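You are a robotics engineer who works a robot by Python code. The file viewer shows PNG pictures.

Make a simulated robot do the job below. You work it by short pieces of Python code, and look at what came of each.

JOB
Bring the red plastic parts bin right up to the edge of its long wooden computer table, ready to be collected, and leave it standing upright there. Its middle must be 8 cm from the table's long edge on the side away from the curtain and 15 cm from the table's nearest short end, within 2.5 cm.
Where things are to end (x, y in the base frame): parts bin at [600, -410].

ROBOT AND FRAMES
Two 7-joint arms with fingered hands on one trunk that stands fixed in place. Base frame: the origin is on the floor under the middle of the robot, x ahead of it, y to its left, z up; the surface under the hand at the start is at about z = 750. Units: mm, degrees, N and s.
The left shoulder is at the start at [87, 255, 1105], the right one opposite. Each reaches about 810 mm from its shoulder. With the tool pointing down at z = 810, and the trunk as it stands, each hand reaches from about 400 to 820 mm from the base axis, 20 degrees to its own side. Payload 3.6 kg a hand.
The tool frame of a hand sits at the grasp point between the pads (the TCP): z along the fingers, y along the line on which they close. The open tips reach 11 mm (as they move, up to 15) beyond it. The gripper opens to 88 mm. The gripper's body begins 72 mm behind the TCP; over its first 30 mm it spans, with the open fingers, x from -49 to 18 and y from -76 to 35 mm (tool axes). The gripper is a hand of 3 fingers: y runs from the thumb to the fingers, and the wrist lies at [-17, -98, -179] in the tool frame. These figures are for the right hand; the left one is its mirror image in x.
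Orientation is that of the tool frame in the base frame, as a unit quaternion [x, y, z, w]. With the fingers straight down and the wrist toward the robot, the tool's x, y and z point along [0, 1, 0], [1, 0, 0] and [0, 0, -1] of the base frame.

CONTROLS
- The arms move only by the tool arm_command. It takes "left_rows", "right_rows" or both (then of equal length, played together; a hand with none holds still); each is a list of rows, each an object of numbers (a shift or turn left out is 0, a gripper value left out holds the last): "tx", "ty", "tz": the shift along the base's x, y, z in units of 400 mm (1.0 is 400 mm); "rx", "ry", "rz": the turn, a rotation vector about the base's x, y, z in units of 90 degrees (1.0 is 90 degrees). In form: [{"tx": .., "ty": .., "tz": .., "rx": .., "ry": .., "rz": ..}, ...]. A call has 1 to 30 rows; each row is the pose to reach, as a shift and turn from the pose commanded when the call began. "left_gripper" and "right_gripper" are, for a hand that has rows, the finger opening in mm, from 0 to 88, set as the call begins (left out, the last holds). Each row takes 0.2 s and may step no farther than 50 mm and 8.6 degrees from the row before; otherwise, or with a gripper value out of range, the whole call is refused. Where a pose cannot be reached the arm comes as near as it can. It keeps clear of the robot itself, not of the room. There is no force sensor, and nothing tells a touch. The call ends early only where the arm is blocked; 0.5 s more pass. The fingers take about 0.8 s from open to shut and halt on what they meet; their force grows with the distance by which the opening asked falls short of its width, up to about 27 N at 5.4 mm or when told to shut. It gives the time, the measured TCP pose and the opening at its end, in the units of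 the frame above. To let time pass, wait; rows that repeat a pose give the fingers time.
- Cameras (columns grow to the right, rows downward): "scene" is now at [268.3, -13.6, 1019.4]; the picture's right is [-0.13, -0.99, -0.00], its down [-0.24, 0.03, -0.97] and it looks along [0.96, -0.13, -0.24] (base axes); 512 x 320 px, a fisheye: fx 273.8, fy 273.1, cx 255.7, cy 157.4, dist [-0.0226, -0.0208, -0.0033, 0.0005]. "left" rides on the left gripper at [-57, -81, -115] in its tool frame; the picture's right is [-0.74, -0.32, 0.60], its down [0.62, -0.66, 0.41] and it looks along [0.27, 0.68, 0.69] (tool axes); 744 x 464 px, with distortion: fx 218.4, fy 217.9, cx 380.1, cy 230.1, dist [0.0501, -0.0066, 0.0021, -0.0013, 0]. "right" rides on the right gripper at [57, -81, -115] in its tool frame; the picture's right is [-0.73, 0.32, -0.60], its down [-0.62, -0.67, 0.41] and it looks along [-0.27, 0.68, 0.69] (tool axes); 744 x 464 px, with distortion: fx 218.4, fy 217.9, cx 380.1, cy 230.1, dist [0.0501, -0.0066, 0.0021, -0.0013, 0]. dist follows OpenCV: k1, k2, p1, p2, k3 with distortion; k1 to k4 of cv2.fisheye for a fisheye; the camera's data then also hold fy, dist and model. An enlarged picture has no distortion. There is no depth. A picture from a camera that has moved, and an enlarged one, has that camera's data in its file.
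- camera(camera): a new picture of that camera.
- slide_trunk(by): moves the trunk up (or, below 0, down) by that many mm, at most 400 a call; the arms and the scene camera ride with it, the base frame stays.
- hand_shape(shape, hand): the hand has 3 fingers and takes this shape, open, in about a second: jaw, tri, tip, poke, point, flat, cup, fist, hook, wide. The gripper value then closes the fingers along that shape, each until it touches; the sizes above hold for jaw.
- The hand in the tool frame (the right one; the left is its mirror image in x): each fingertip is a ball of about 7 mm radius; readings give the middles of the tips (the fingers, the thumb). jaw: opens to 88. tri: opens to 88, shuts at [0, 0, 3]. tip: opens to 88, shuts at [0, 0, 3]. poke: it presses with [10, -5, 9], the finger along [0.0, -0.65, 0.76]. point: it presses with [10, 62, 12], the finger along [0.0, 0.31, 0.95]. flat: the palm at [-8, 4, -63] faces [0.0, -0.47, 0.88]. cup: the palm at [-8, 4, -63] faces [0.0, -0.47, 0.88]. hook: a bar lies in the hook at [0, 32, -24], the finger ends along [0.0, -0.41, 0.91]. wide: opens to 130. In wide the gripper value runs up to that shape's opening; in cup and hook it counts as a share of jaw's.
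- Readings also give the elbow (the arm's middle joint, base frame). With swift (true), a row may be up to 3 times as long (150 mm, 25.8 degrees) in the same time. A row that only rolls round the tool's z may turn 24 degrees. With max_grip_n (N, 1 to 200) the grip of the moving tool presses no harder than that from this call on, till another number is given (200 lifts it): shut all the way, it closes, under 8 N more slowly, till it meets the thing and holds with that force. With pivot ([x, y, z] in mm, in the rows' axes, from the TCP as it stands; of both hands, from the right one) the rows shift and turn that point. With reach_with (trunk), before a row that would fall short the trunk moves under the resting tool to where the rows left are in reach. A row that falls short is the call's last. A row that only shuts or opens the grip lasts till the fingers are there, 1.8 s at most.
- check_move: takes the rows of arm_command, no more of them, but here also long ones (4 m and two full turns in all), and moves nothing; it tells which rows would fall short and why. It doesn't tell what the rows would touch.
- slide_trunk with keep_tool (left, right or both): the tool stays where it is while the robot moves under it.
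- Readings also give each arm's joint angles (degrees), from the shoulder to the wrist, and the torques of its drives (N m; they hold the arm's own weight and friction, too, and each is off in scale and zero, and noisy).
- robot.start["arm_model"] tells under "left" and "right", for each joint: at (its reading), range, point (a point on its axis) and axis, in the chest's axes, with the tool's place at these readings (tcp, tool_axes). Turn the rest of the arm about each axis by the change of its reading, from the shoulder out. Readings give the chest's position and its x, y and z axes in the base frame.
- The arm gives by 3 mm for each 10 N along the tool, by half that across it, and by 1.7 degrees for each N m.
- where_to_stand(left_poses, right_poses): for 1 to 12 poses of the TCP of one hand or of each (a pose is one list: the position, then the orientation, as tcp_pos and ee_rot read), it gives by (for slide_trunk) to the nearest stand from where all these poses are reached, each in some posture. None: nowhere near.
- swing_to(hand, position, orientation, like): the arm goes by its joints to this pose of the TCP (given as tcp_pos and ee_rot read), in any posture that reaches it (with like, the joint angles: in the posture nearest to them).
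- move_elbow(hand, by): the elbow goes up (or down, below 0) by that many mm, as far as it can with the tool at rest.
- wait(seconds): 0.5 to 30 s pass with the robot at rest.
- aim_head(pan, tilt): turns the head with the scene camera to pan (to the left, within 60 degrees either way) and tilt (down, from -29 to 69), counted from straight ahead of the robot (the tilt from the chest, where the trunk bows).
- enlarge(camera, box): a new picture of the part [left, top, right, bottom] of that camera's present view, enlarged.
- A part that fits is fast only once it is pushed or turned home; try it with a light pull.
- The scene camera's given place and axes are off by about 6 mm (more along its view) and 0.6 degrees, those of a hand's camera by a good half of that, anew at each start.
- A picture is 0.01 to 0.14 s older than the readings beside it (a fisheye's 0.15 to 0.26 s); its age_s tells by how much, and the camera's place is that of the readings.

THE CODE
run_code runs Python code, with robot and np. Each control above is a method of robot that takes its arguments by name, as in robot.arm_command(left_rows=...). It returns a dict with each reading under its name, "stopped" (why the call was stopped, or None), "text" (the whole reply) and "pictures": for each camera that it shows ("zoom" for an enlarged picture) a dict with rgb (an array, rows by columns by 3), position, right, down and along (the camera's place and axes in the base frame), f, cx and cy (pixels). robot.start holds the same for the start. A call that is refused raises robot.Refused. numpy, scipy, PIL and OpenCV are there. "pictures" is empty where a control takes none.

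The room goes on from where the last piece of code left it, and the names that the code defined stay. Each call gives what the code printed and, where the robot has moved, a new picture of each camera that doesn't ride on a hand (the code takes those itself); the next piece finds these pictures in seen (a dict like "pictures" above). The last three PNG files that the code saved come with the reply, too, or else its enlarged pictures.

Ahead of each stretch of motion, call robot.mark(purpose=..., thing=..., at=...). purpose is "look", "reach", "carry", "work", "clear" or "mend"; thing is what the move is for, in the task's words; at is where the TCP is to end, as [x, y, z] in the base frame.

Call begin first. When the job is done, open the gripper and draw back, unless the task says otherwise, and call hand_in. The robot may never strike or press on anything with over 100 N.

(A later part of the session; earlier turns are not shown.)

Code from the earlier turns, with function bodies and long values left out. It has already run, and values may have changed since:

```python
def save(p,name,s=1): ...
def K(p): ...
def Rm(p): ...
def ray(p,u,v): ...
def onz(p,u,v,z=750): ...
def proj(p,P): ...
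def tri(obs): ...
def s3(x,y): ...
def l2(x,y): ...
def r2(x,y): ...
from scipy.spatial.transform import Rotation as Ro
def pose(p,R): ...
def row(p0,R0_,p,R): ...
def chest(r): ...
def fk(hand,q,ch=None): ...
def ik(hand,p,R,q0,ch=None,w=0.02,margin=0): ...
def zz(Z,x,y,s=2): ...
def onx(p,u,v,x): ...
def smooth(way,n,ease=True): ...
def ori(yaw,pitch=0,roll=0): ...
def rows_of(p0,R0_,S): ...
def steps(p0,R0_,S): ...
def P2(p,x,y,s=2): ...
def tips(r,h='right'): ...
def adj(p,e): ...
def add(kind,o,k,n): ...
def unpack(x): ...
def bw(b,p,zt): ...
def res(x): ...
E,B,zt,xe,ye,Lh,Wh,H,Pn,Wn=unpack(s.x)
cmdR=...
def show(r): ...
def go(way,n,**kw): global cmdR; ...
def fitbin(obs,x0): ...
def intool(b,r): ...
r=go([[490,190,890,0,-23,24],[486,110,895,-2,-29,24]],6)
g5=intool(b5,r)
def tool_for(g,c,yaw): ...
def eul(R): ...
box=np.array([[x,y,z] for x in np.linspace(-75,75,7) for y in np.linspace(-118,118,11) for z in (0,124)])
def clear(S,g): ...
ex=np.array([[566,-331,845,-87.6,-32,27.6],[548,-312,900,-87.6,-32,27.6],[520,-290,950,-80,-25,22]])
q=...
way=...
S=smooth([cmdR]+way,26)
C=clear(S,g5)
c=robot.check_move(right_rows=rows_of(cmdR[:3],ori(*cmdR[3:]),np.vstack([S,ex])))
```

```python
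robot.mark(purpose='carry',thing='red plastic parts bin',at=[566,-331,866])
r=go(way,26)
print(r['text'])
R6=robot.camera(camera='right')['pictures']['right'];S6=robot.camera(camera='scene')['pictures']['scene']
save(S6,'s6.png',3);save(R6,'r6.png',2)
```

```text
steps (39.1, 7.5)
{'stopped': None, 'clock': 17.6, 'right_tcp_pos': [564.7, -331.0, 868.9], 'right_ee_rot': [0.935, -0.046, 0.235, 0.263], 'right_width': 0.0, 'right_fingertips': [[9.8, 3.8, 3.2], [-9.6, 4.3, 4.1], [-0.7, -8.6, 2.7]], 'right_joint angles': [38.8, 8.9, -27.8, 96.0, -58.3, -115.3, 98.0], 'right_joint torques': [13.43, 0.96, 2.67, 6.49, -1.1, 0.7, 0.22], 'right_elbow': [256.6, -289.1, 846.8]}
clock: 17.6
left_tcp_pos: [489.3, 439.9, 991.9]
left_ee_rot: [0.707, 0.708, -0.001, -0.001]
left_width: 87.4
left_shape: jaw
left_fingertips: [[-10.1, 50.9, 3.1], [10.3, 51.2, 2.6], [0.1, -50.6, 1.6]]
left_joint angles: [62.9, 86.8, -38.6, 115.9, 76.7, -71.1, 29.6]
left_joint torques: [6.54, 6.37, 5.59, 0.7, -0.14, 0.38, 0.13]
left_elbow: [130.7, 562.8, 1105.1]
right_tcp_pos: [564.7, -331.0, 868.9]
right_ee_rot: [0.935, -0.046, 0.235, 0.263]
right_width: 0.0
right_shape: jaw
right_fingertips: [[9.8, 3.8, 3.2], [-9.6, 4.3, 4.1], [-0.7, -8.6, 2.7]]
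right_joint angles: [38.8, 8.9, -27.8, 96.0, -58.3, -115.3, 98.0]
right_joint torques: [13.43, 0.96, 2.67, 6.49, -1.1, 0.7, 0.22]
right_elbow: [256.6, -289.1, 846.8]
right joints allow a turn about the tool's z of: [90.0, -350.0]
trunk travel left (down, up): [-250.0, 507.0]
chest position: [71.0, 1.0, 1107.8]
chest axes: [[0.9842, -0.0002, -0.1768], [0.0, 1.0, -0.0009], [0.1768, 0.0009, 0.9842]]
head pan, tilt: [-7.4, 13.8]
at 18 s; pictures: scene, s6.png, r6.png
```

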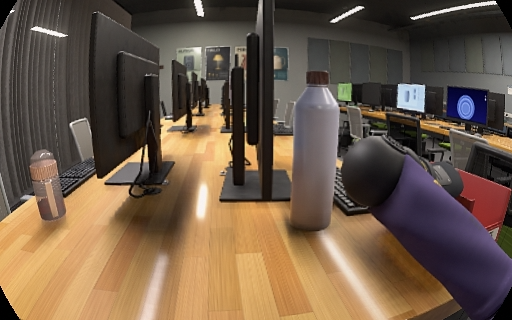

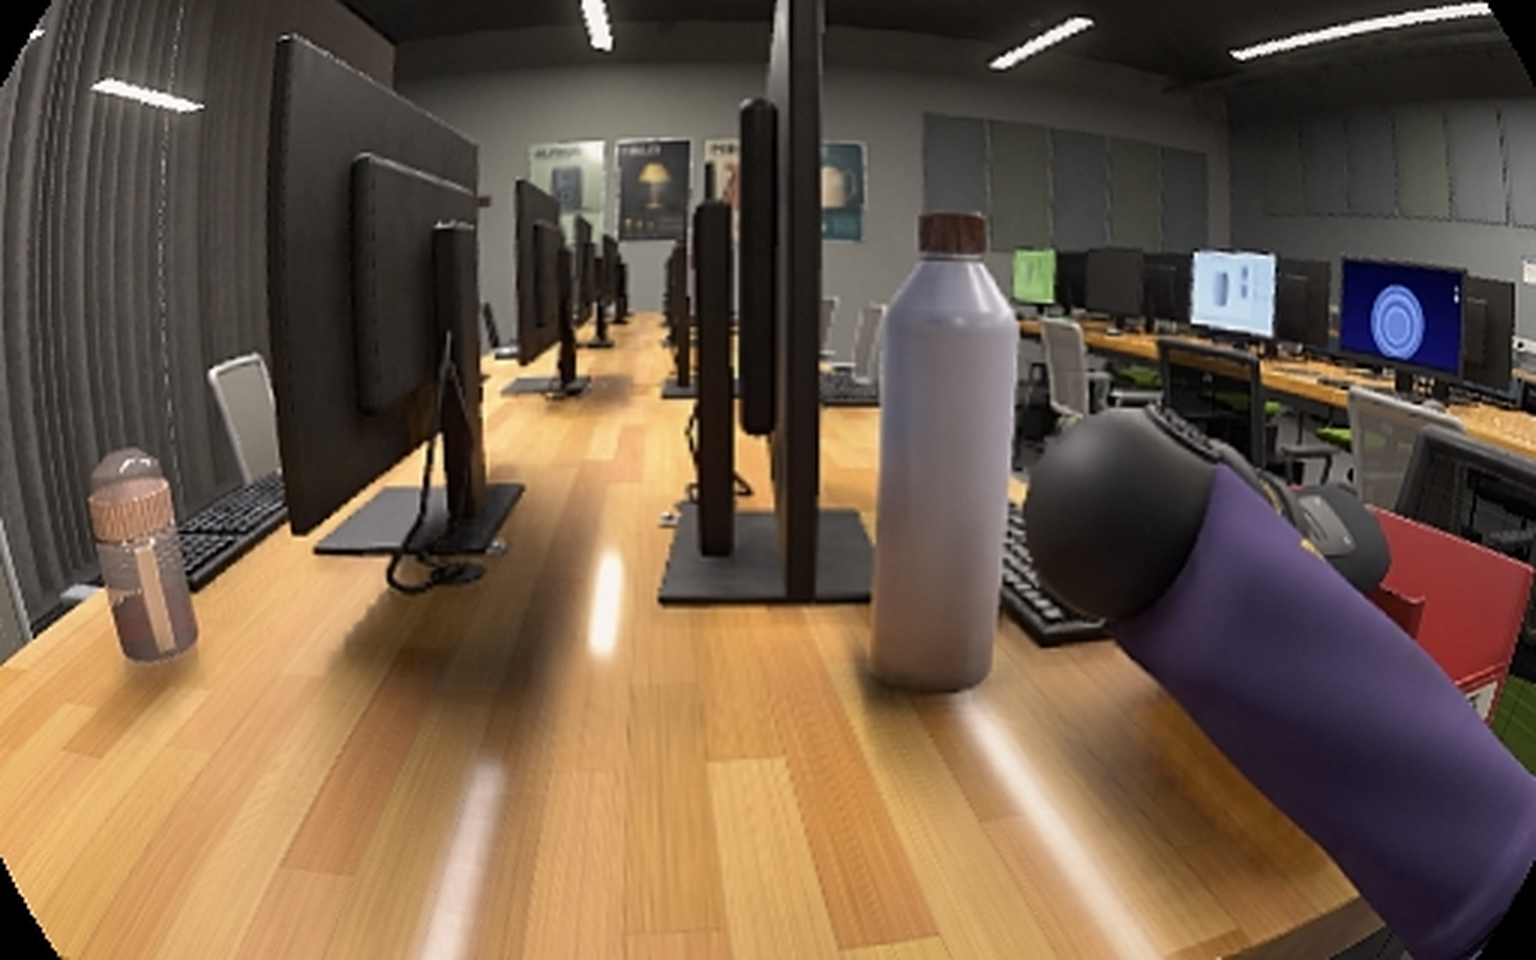

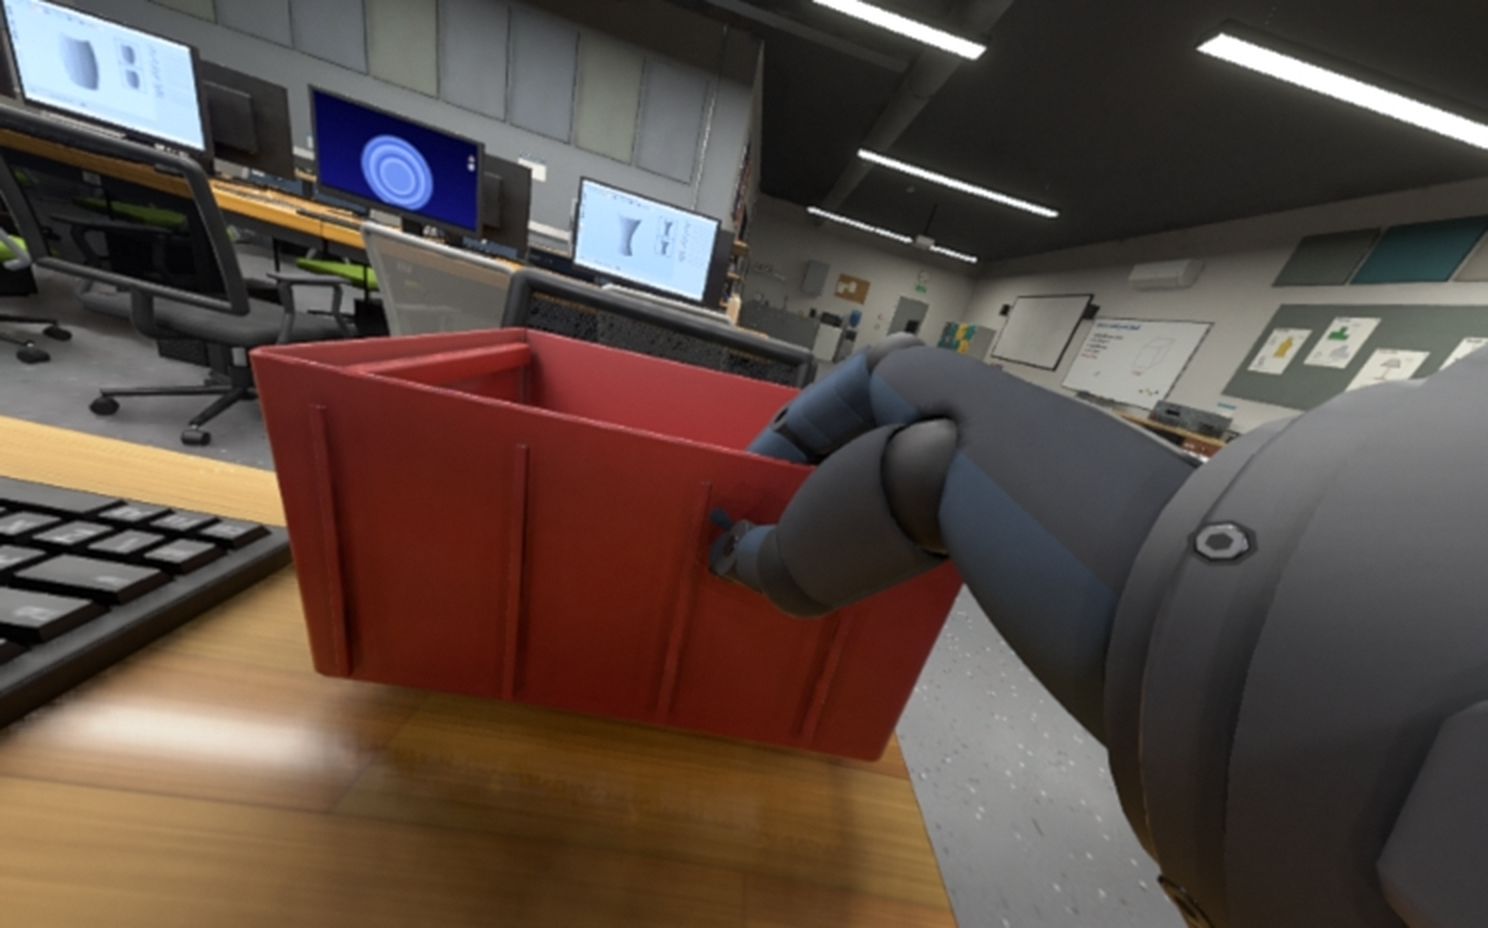

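```python
o6=[(2,P2(R6,*q),n) for n,q in dict(ntb=(250,350),ftb=(527,328),nbb=(317,672),nbf=(879,760),r1=(318,405),r2=(523,445),r3=(708,483),b2=(508,698),b3=(662,722),b4=(805,742)).items()]+\
   [(0,P2(S6,1424,599,3),'ntf'),(0,P2(S6,1533,567,3),'ftf')]
b6=fitbin(o6,[600,-405,770,-90,0,0]);g6=intool(b6,r)
b6b=fitbin(o6[:-2],[600,-405,770,-90,0,0])
print('actual',eul(Ro.from_quat(r['right_ee_rot'])),cmdR)
pt,Rt=tool_for(g6,[601,-406,750],-90);print(pt,eul(Rt))
A6=adj(R6,E[2])
print('short edge',[onz(*P2(A6,*q)) for q in [(897,740),(925,835),(955,926)]])
print('long edge',[onz(*P2(A6,*q)) for q in [(0,416),(130,443),(270,472)]])
print('kbd',[onz(*P2(A6,*q)) for q in [(0,730),(290,565)]])
```

```text
pose [ 594.2 -404.   772.8  -90.8   -0.1   -2.6] rms 1.02 bottom [[704.0, -334.0, 768.0], [485.0, -333.0, 778.0], [704.0, -477.0, 768.0], [482.0, -472.0, 778.0]]
TCP in bin frame [-72.4 -34.9  94.8]
pose [ 594.4 -403.9  772.6  -90.7   -0.    -2.5] rms 1.09 bottom [[704.0, -334.0, 768.0], [485.0, -333.0, 778.0], [704.0, -476.0, 768.0], [483.0, -473.0, 778.0]]
actual [-87.6 -32.   27.6] [ 566.  -331.   866.   -87.6  -32.    27.6]
[ 566.1 -333.6  844.8] [-86.7 -32.   30.2]
short edge [array([ 454.7, -369.1,  750. ]), array([ 455.7, -326.8,  750. ]), array([ 455.1, -298.8,  750. ])]
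long edge [array([1014.8, -485.8,  750. ]), array([ 946.2, -485.5,  750. ]), array([ 867.5, -485.1,  750. ])]
kbd [array([ 781.3, -314.1,  750. ]), array([ 783.2, -406.1,  750. ])]
at 18 s; pictures: none, as the robot has not moved
```

```python
robot.mark(purpose='carry',thing='red plastic parts bin',at=[568,-334,842])
r=go([[568,-334,853,-86.8,-32,30],[568,-334.5,841.5,-86.8,-32,30.2]],4)
R7=robot.camera(camera='right')['pictures']['right'];S7=robot.camera(camera='scene')['pictures']['scene']
save(R7,'r7.png',2)
```

```text
steps (7.3, 1.3)
{'stopped': None, 'clock': 18.6, 'right_tcp_pos': [567.1, -333.8, 845.6], 'right_ee_rot': [0.929, -0.046, 0.259, 0.261], 'right_width': 0.0, 'right_fingertips': [[9.8, 3.8, 3.2], [-9.6, 4.3, 4.1], [-0.7, -8.6, 2.7]], 'right_joint angles': [36.1, 9.1, -27.5, 94.0, -58.0, -111.3, 104.1], 'right_joint torques': [10.42, -0.19, 2.39, 4.56, -0.4, 0.31, 0.06], 'right_elbow': [248.0, -290.4, 840.2]}
at 19 s; pictures: scene, r7.png
```

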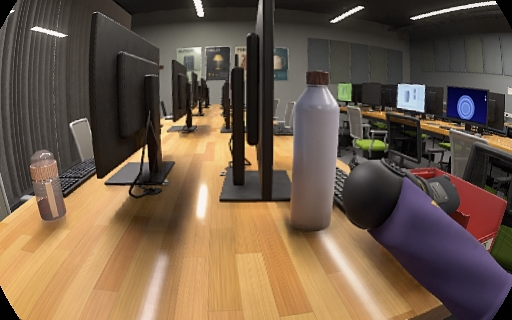

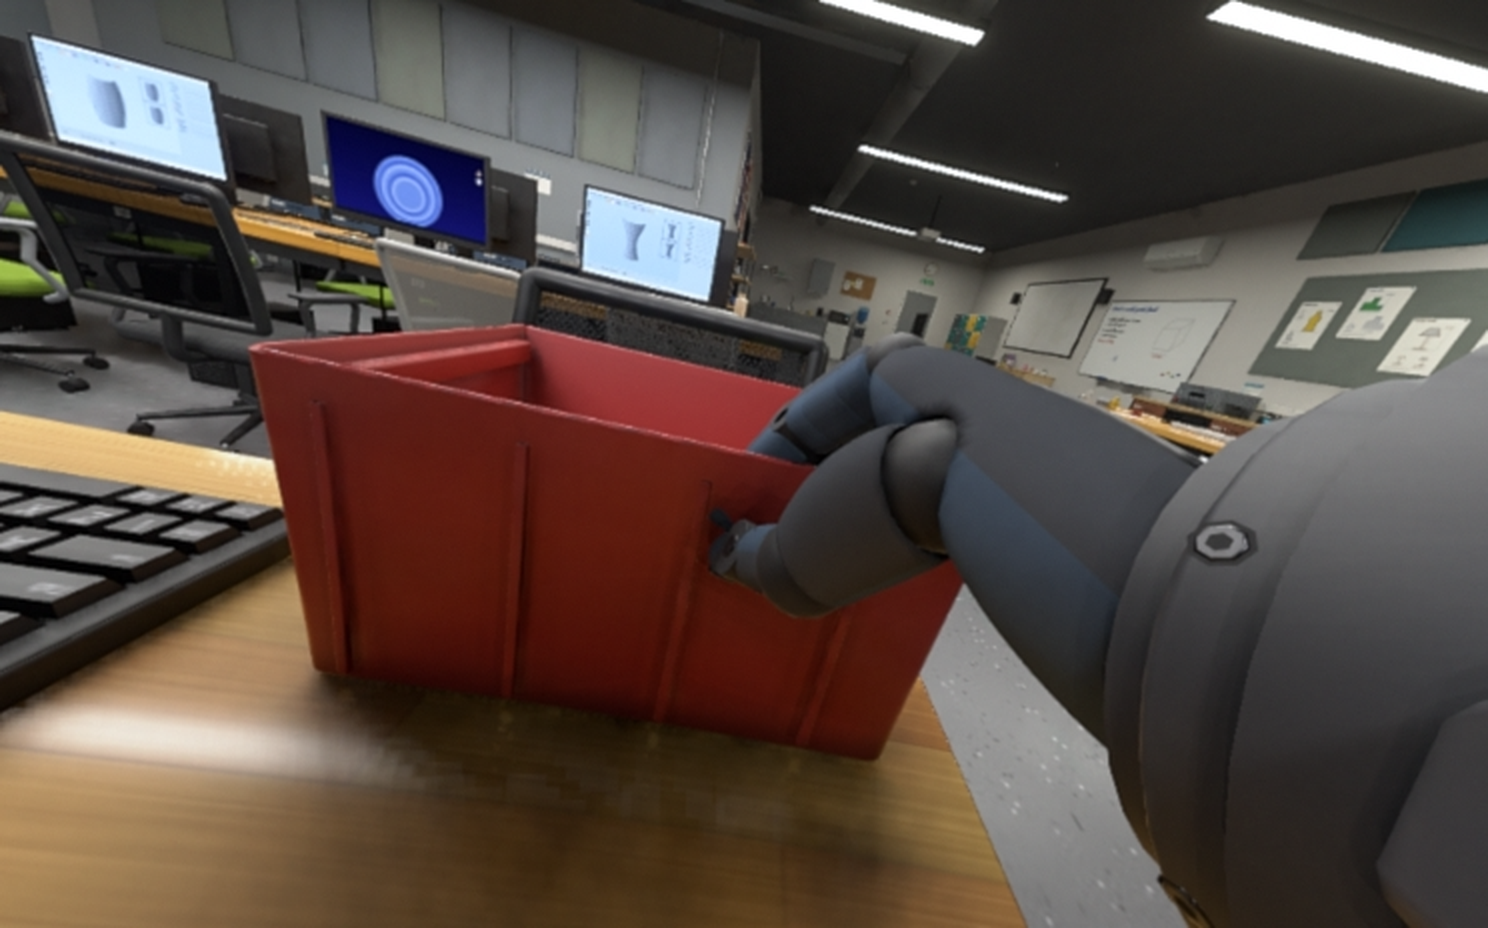

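```python
o7=[(2,P2(R7,*q),n) for n,q in dict(ntb=(250,346),ftb=(526,324),nbb=(316,669),nbf=(878,760),r1=(317,402),r2=(523,443),r3=(708,482),b2=(507,697),b3=(660,721),b4=(803,743)).items()]
b7=fitbin(o7,[600,-405,750,-90,0,0])
eu=b7[1].as_euler('ZYX',degrees=True)
back=[[564,-333,892,-86,-31,29],[538,-326,945,-70,-24,21],[495,-322,985,-40,-12,10]]
Sb=smooth([cmdR]+back,11);c=robot.check_move(right_rows=rows_of(cmdR[:3],ori(*cmdR[3:]),Sb));print(c['text'],steps(cmdR[:3],ori(*cmdR[3:]),Sb))
if abs(b7[0][2]-750)<4 and abs(eu[1:]).max()<2 and c['text'].startswith('every'):
    robot.mark(purpose='clear',thing='red plastic parts bin',at=[495,-322,985])
    r=robot.arm_command(right_rows=[dict(tx=0)],right_gripper=56);show(r)
    r=go(back,11)
    R8=robot.camera(camera='right')['pictures']['right'];S8=robot.camera(camera='scene')['pictures']['scene']
    Z9=robot.enlarge(camera='scene',box=[350,130,512,310])['pictures']['zoom']
    save(R8,'r8.png',2);save(S8,'s8.png',3);save(Z9,'z9.png',2)
```

```text
pose [ 602.  -405.1  751.1  -90.1   -0.2    0.5] rms 0.9 bottom [[711.0, -334.0, 752.0], [491.0, -335.0, 750.0], [713.0, -476.0, 752.0], [491.0, -475.0, 750.0]]
every row is in reach
right fingertips at the last pose, as now bent (base frame): [[504.0, -317.0, 985.0], [491.0, -332.0, 982.0], [488.0, -316.0, 983.0]] (31.7, 8.4)
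{'stopped': None, 'clock': 19.9, 'right_tcp_pos': [568.0, -332.4, 843.1], 'right_ee_rot': [0.929, -0.045, 0.258, 0.263], 'right_width': 55.3, 'right_fingertips': [[10.1, 35.1, 3.1], [-9.9, 35.3, 3.0], [-0.4, -35.9, 1.8]], 'right_joint angles': [35.9, 9.1, -27.6, 93.8, -58.0, -111.2, 104.4], 'right_joint torques': [11.38, 0.41, 2.73, 5.52, -0.39, 0.19, 0.04], 'right_elbow': [246.4, -292.7, 836.9]}
steps (31.7, 8.4)
{'stopped': None, 'clock': 22.6, 'right_tcp_pos': [492.9, -321.9, 988.3], 'right_ee_rot': [0.902, 0.41, 0.122, 0.061], 'right_width': 55.3, 'right_fingertips': [[10.1, 35.1, 3.1], [-9.9, 35.3, 3.0], [-0.4, -35.9, 1.8]], 'right_joint angles': [43.8, -8.5, 7.8, 137.0, -33.6, -115.4, 7.8], 'right_joint torques': [10.77, 0.07, -0.5, 2.74, 0.45, 0.49, 0.05], 'right_elbow': [280.3, -208.6, 864.8]}
at 23 s; pictures: scene, r8.png, s8.png, z9.png
```

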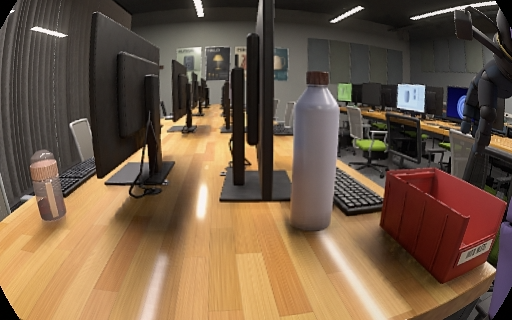

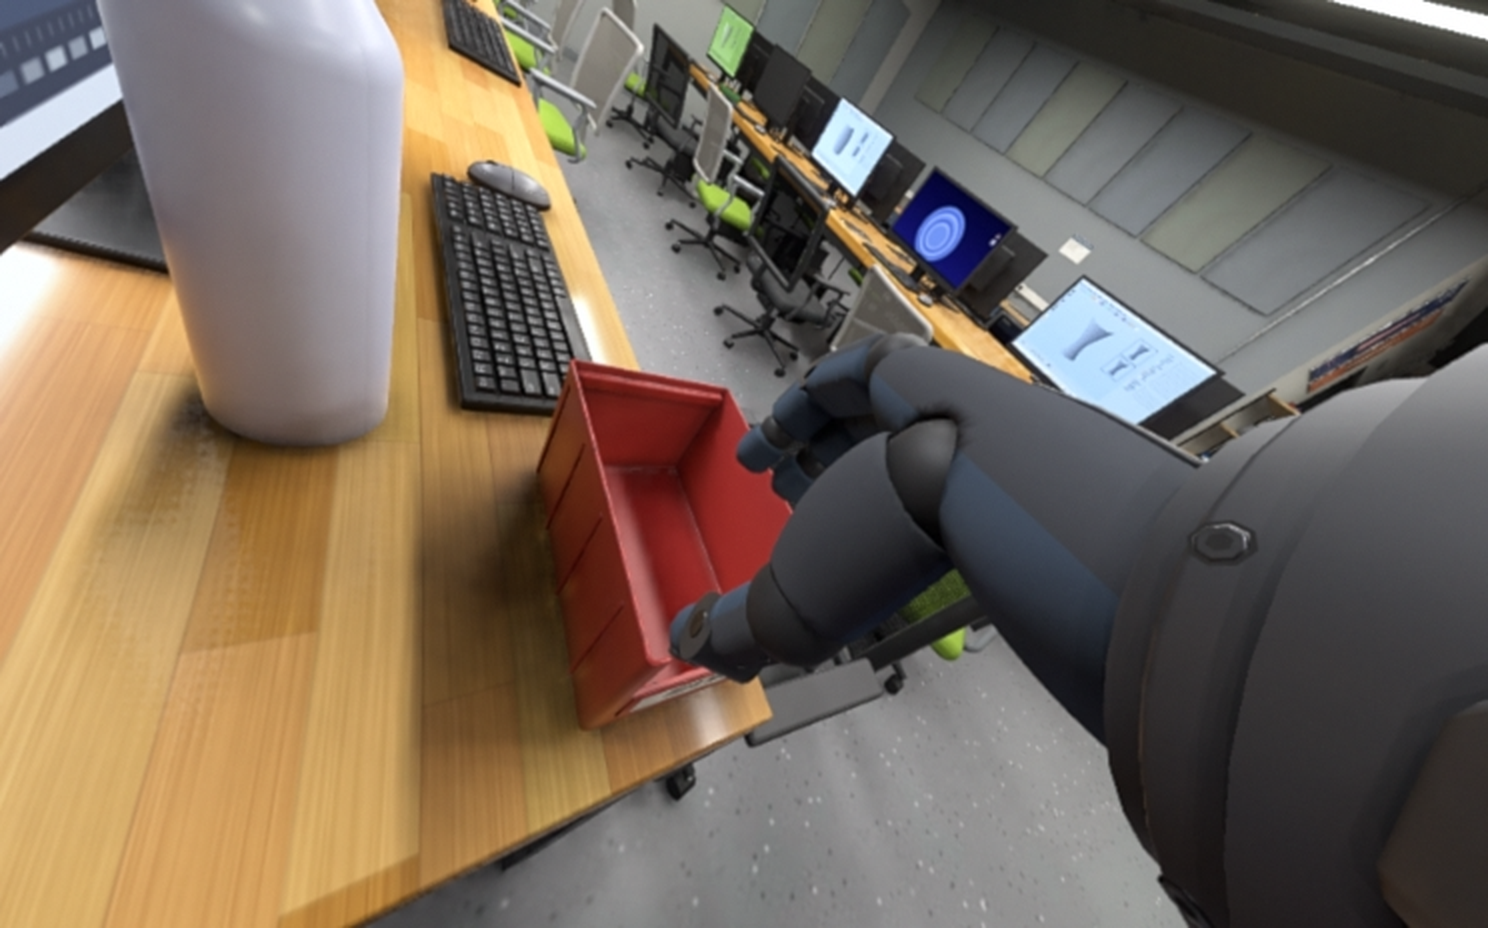

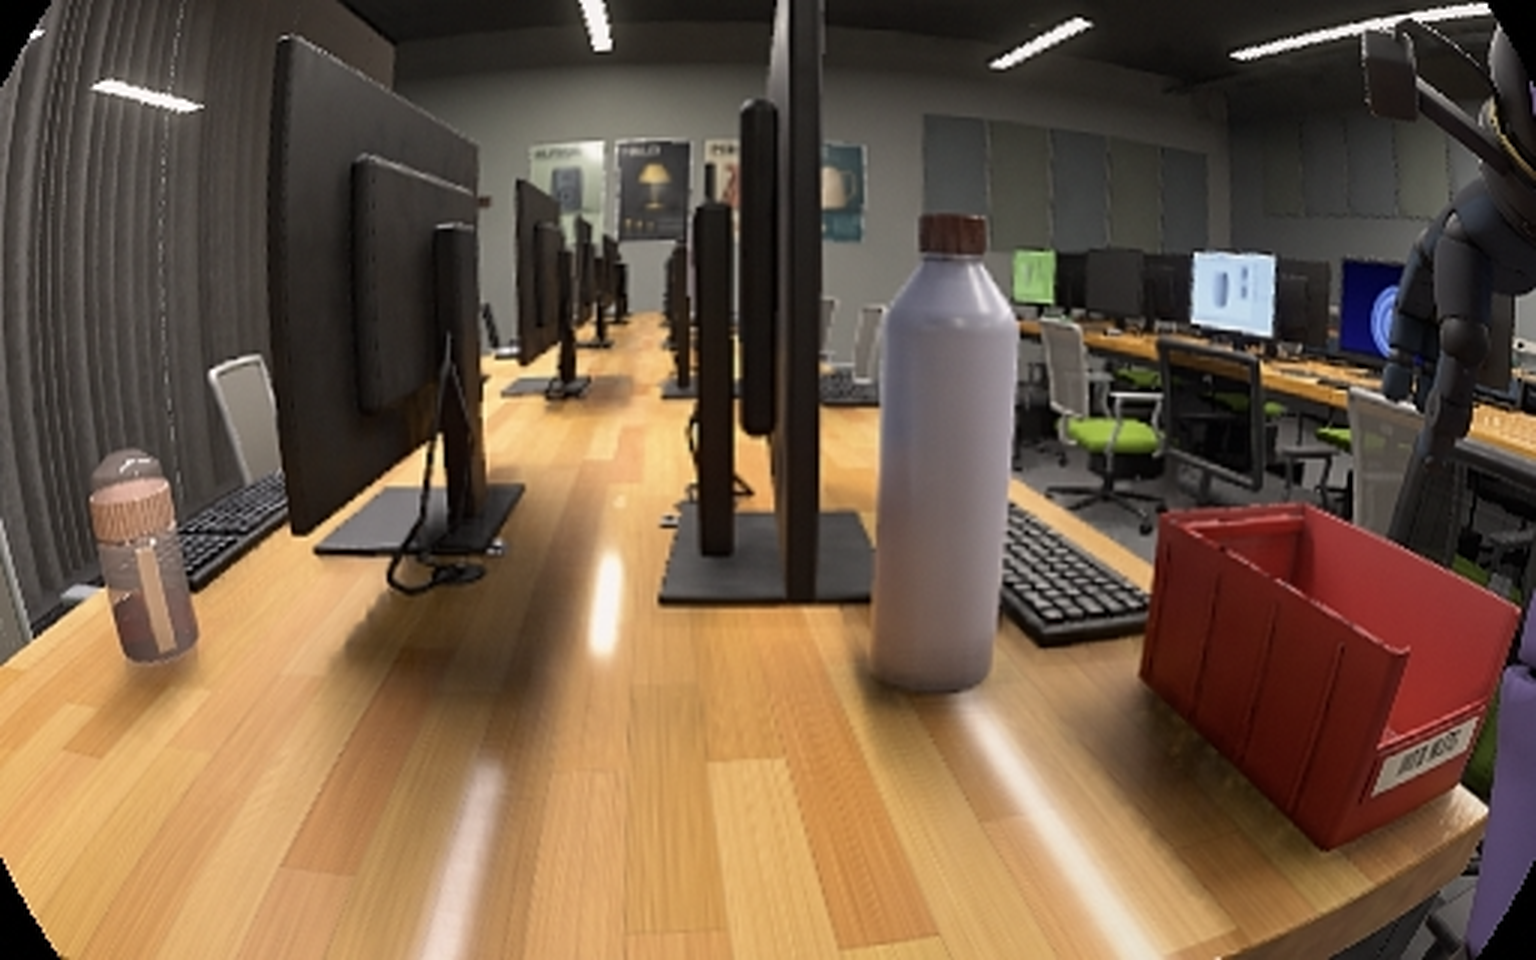

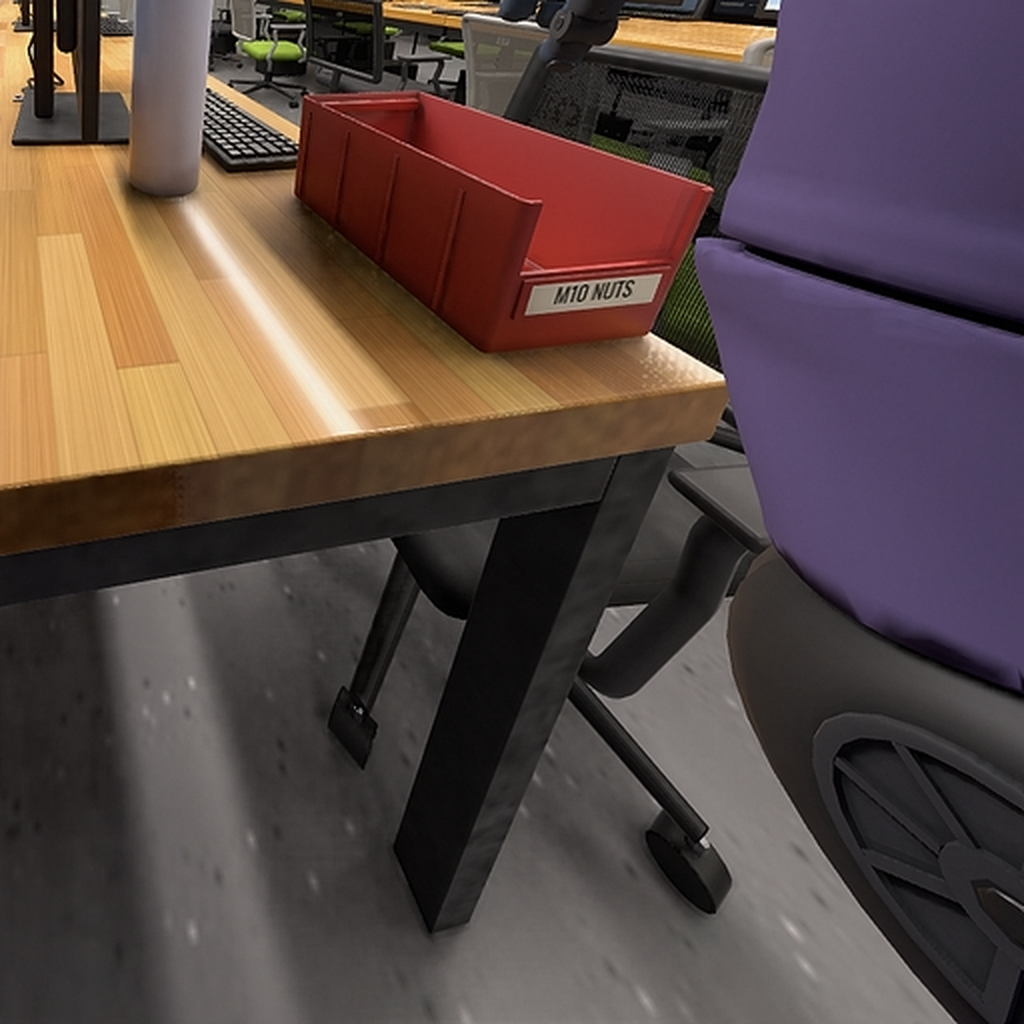

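```python
o8=[(2,P2(R8,*q),n) for n,q in dict(ntb=(573,360),ftb=(728,389),nbb=(538,472),nbf=(584,730),r2=(583,446),r3=(601,517),r4=(621,607)).items()]+\
   [(0,zz(Z9,*q),n) for n,q in dict(ntb=(303,95),ftb=(420,92),nbb=(296,194),nbf=(486,351),ntf=(541,202),ftf=(712,188),fbf=(650,333),r2=(349,131),r3=(398,155),r4=(463,190)).items()]
b8=fitbin(o8,[600,-405,750,-90,0,0])
A8=adj(R8,E[2]);AZ=adj(Z9,E[0])
cr=onz(*P2(A8,773,716));cs=onz(*zz(AZ,727,377))
print('corner',cr,cs,'long edge',[onz(*P2(A8,*q)) for q in [(640,370),(600,268)]])
for c_ in (cr,cs): print('from short end %.0f, from long edge %.0f'%(b8[0][0]-c_[0],b8[0][1]-c_[1]))
```

```text
pose [ 601.1 -404.4  751.7  -90.4   -0.7   -0.2] rms 0.75 bottom [[711.0, -334.0, 751.0], [491.0, -334.0, 752.0], [712.0, -476.0, 752.0], [490.0, -474.0, 753.0]]
corner [ 452.3 -480.4  750. ] [ 455.7 -482.   750. ] long edge [array([ 886.1, -479.3,  750. ]), array([1131.7, -479.6,  750. ])]
from short end 149, from long edge 76
from short end 145, from long edge 78
at 23 s; pictures: none, as the robot has not moved
```

Request:
hand_in()

```text
Handed in.
```

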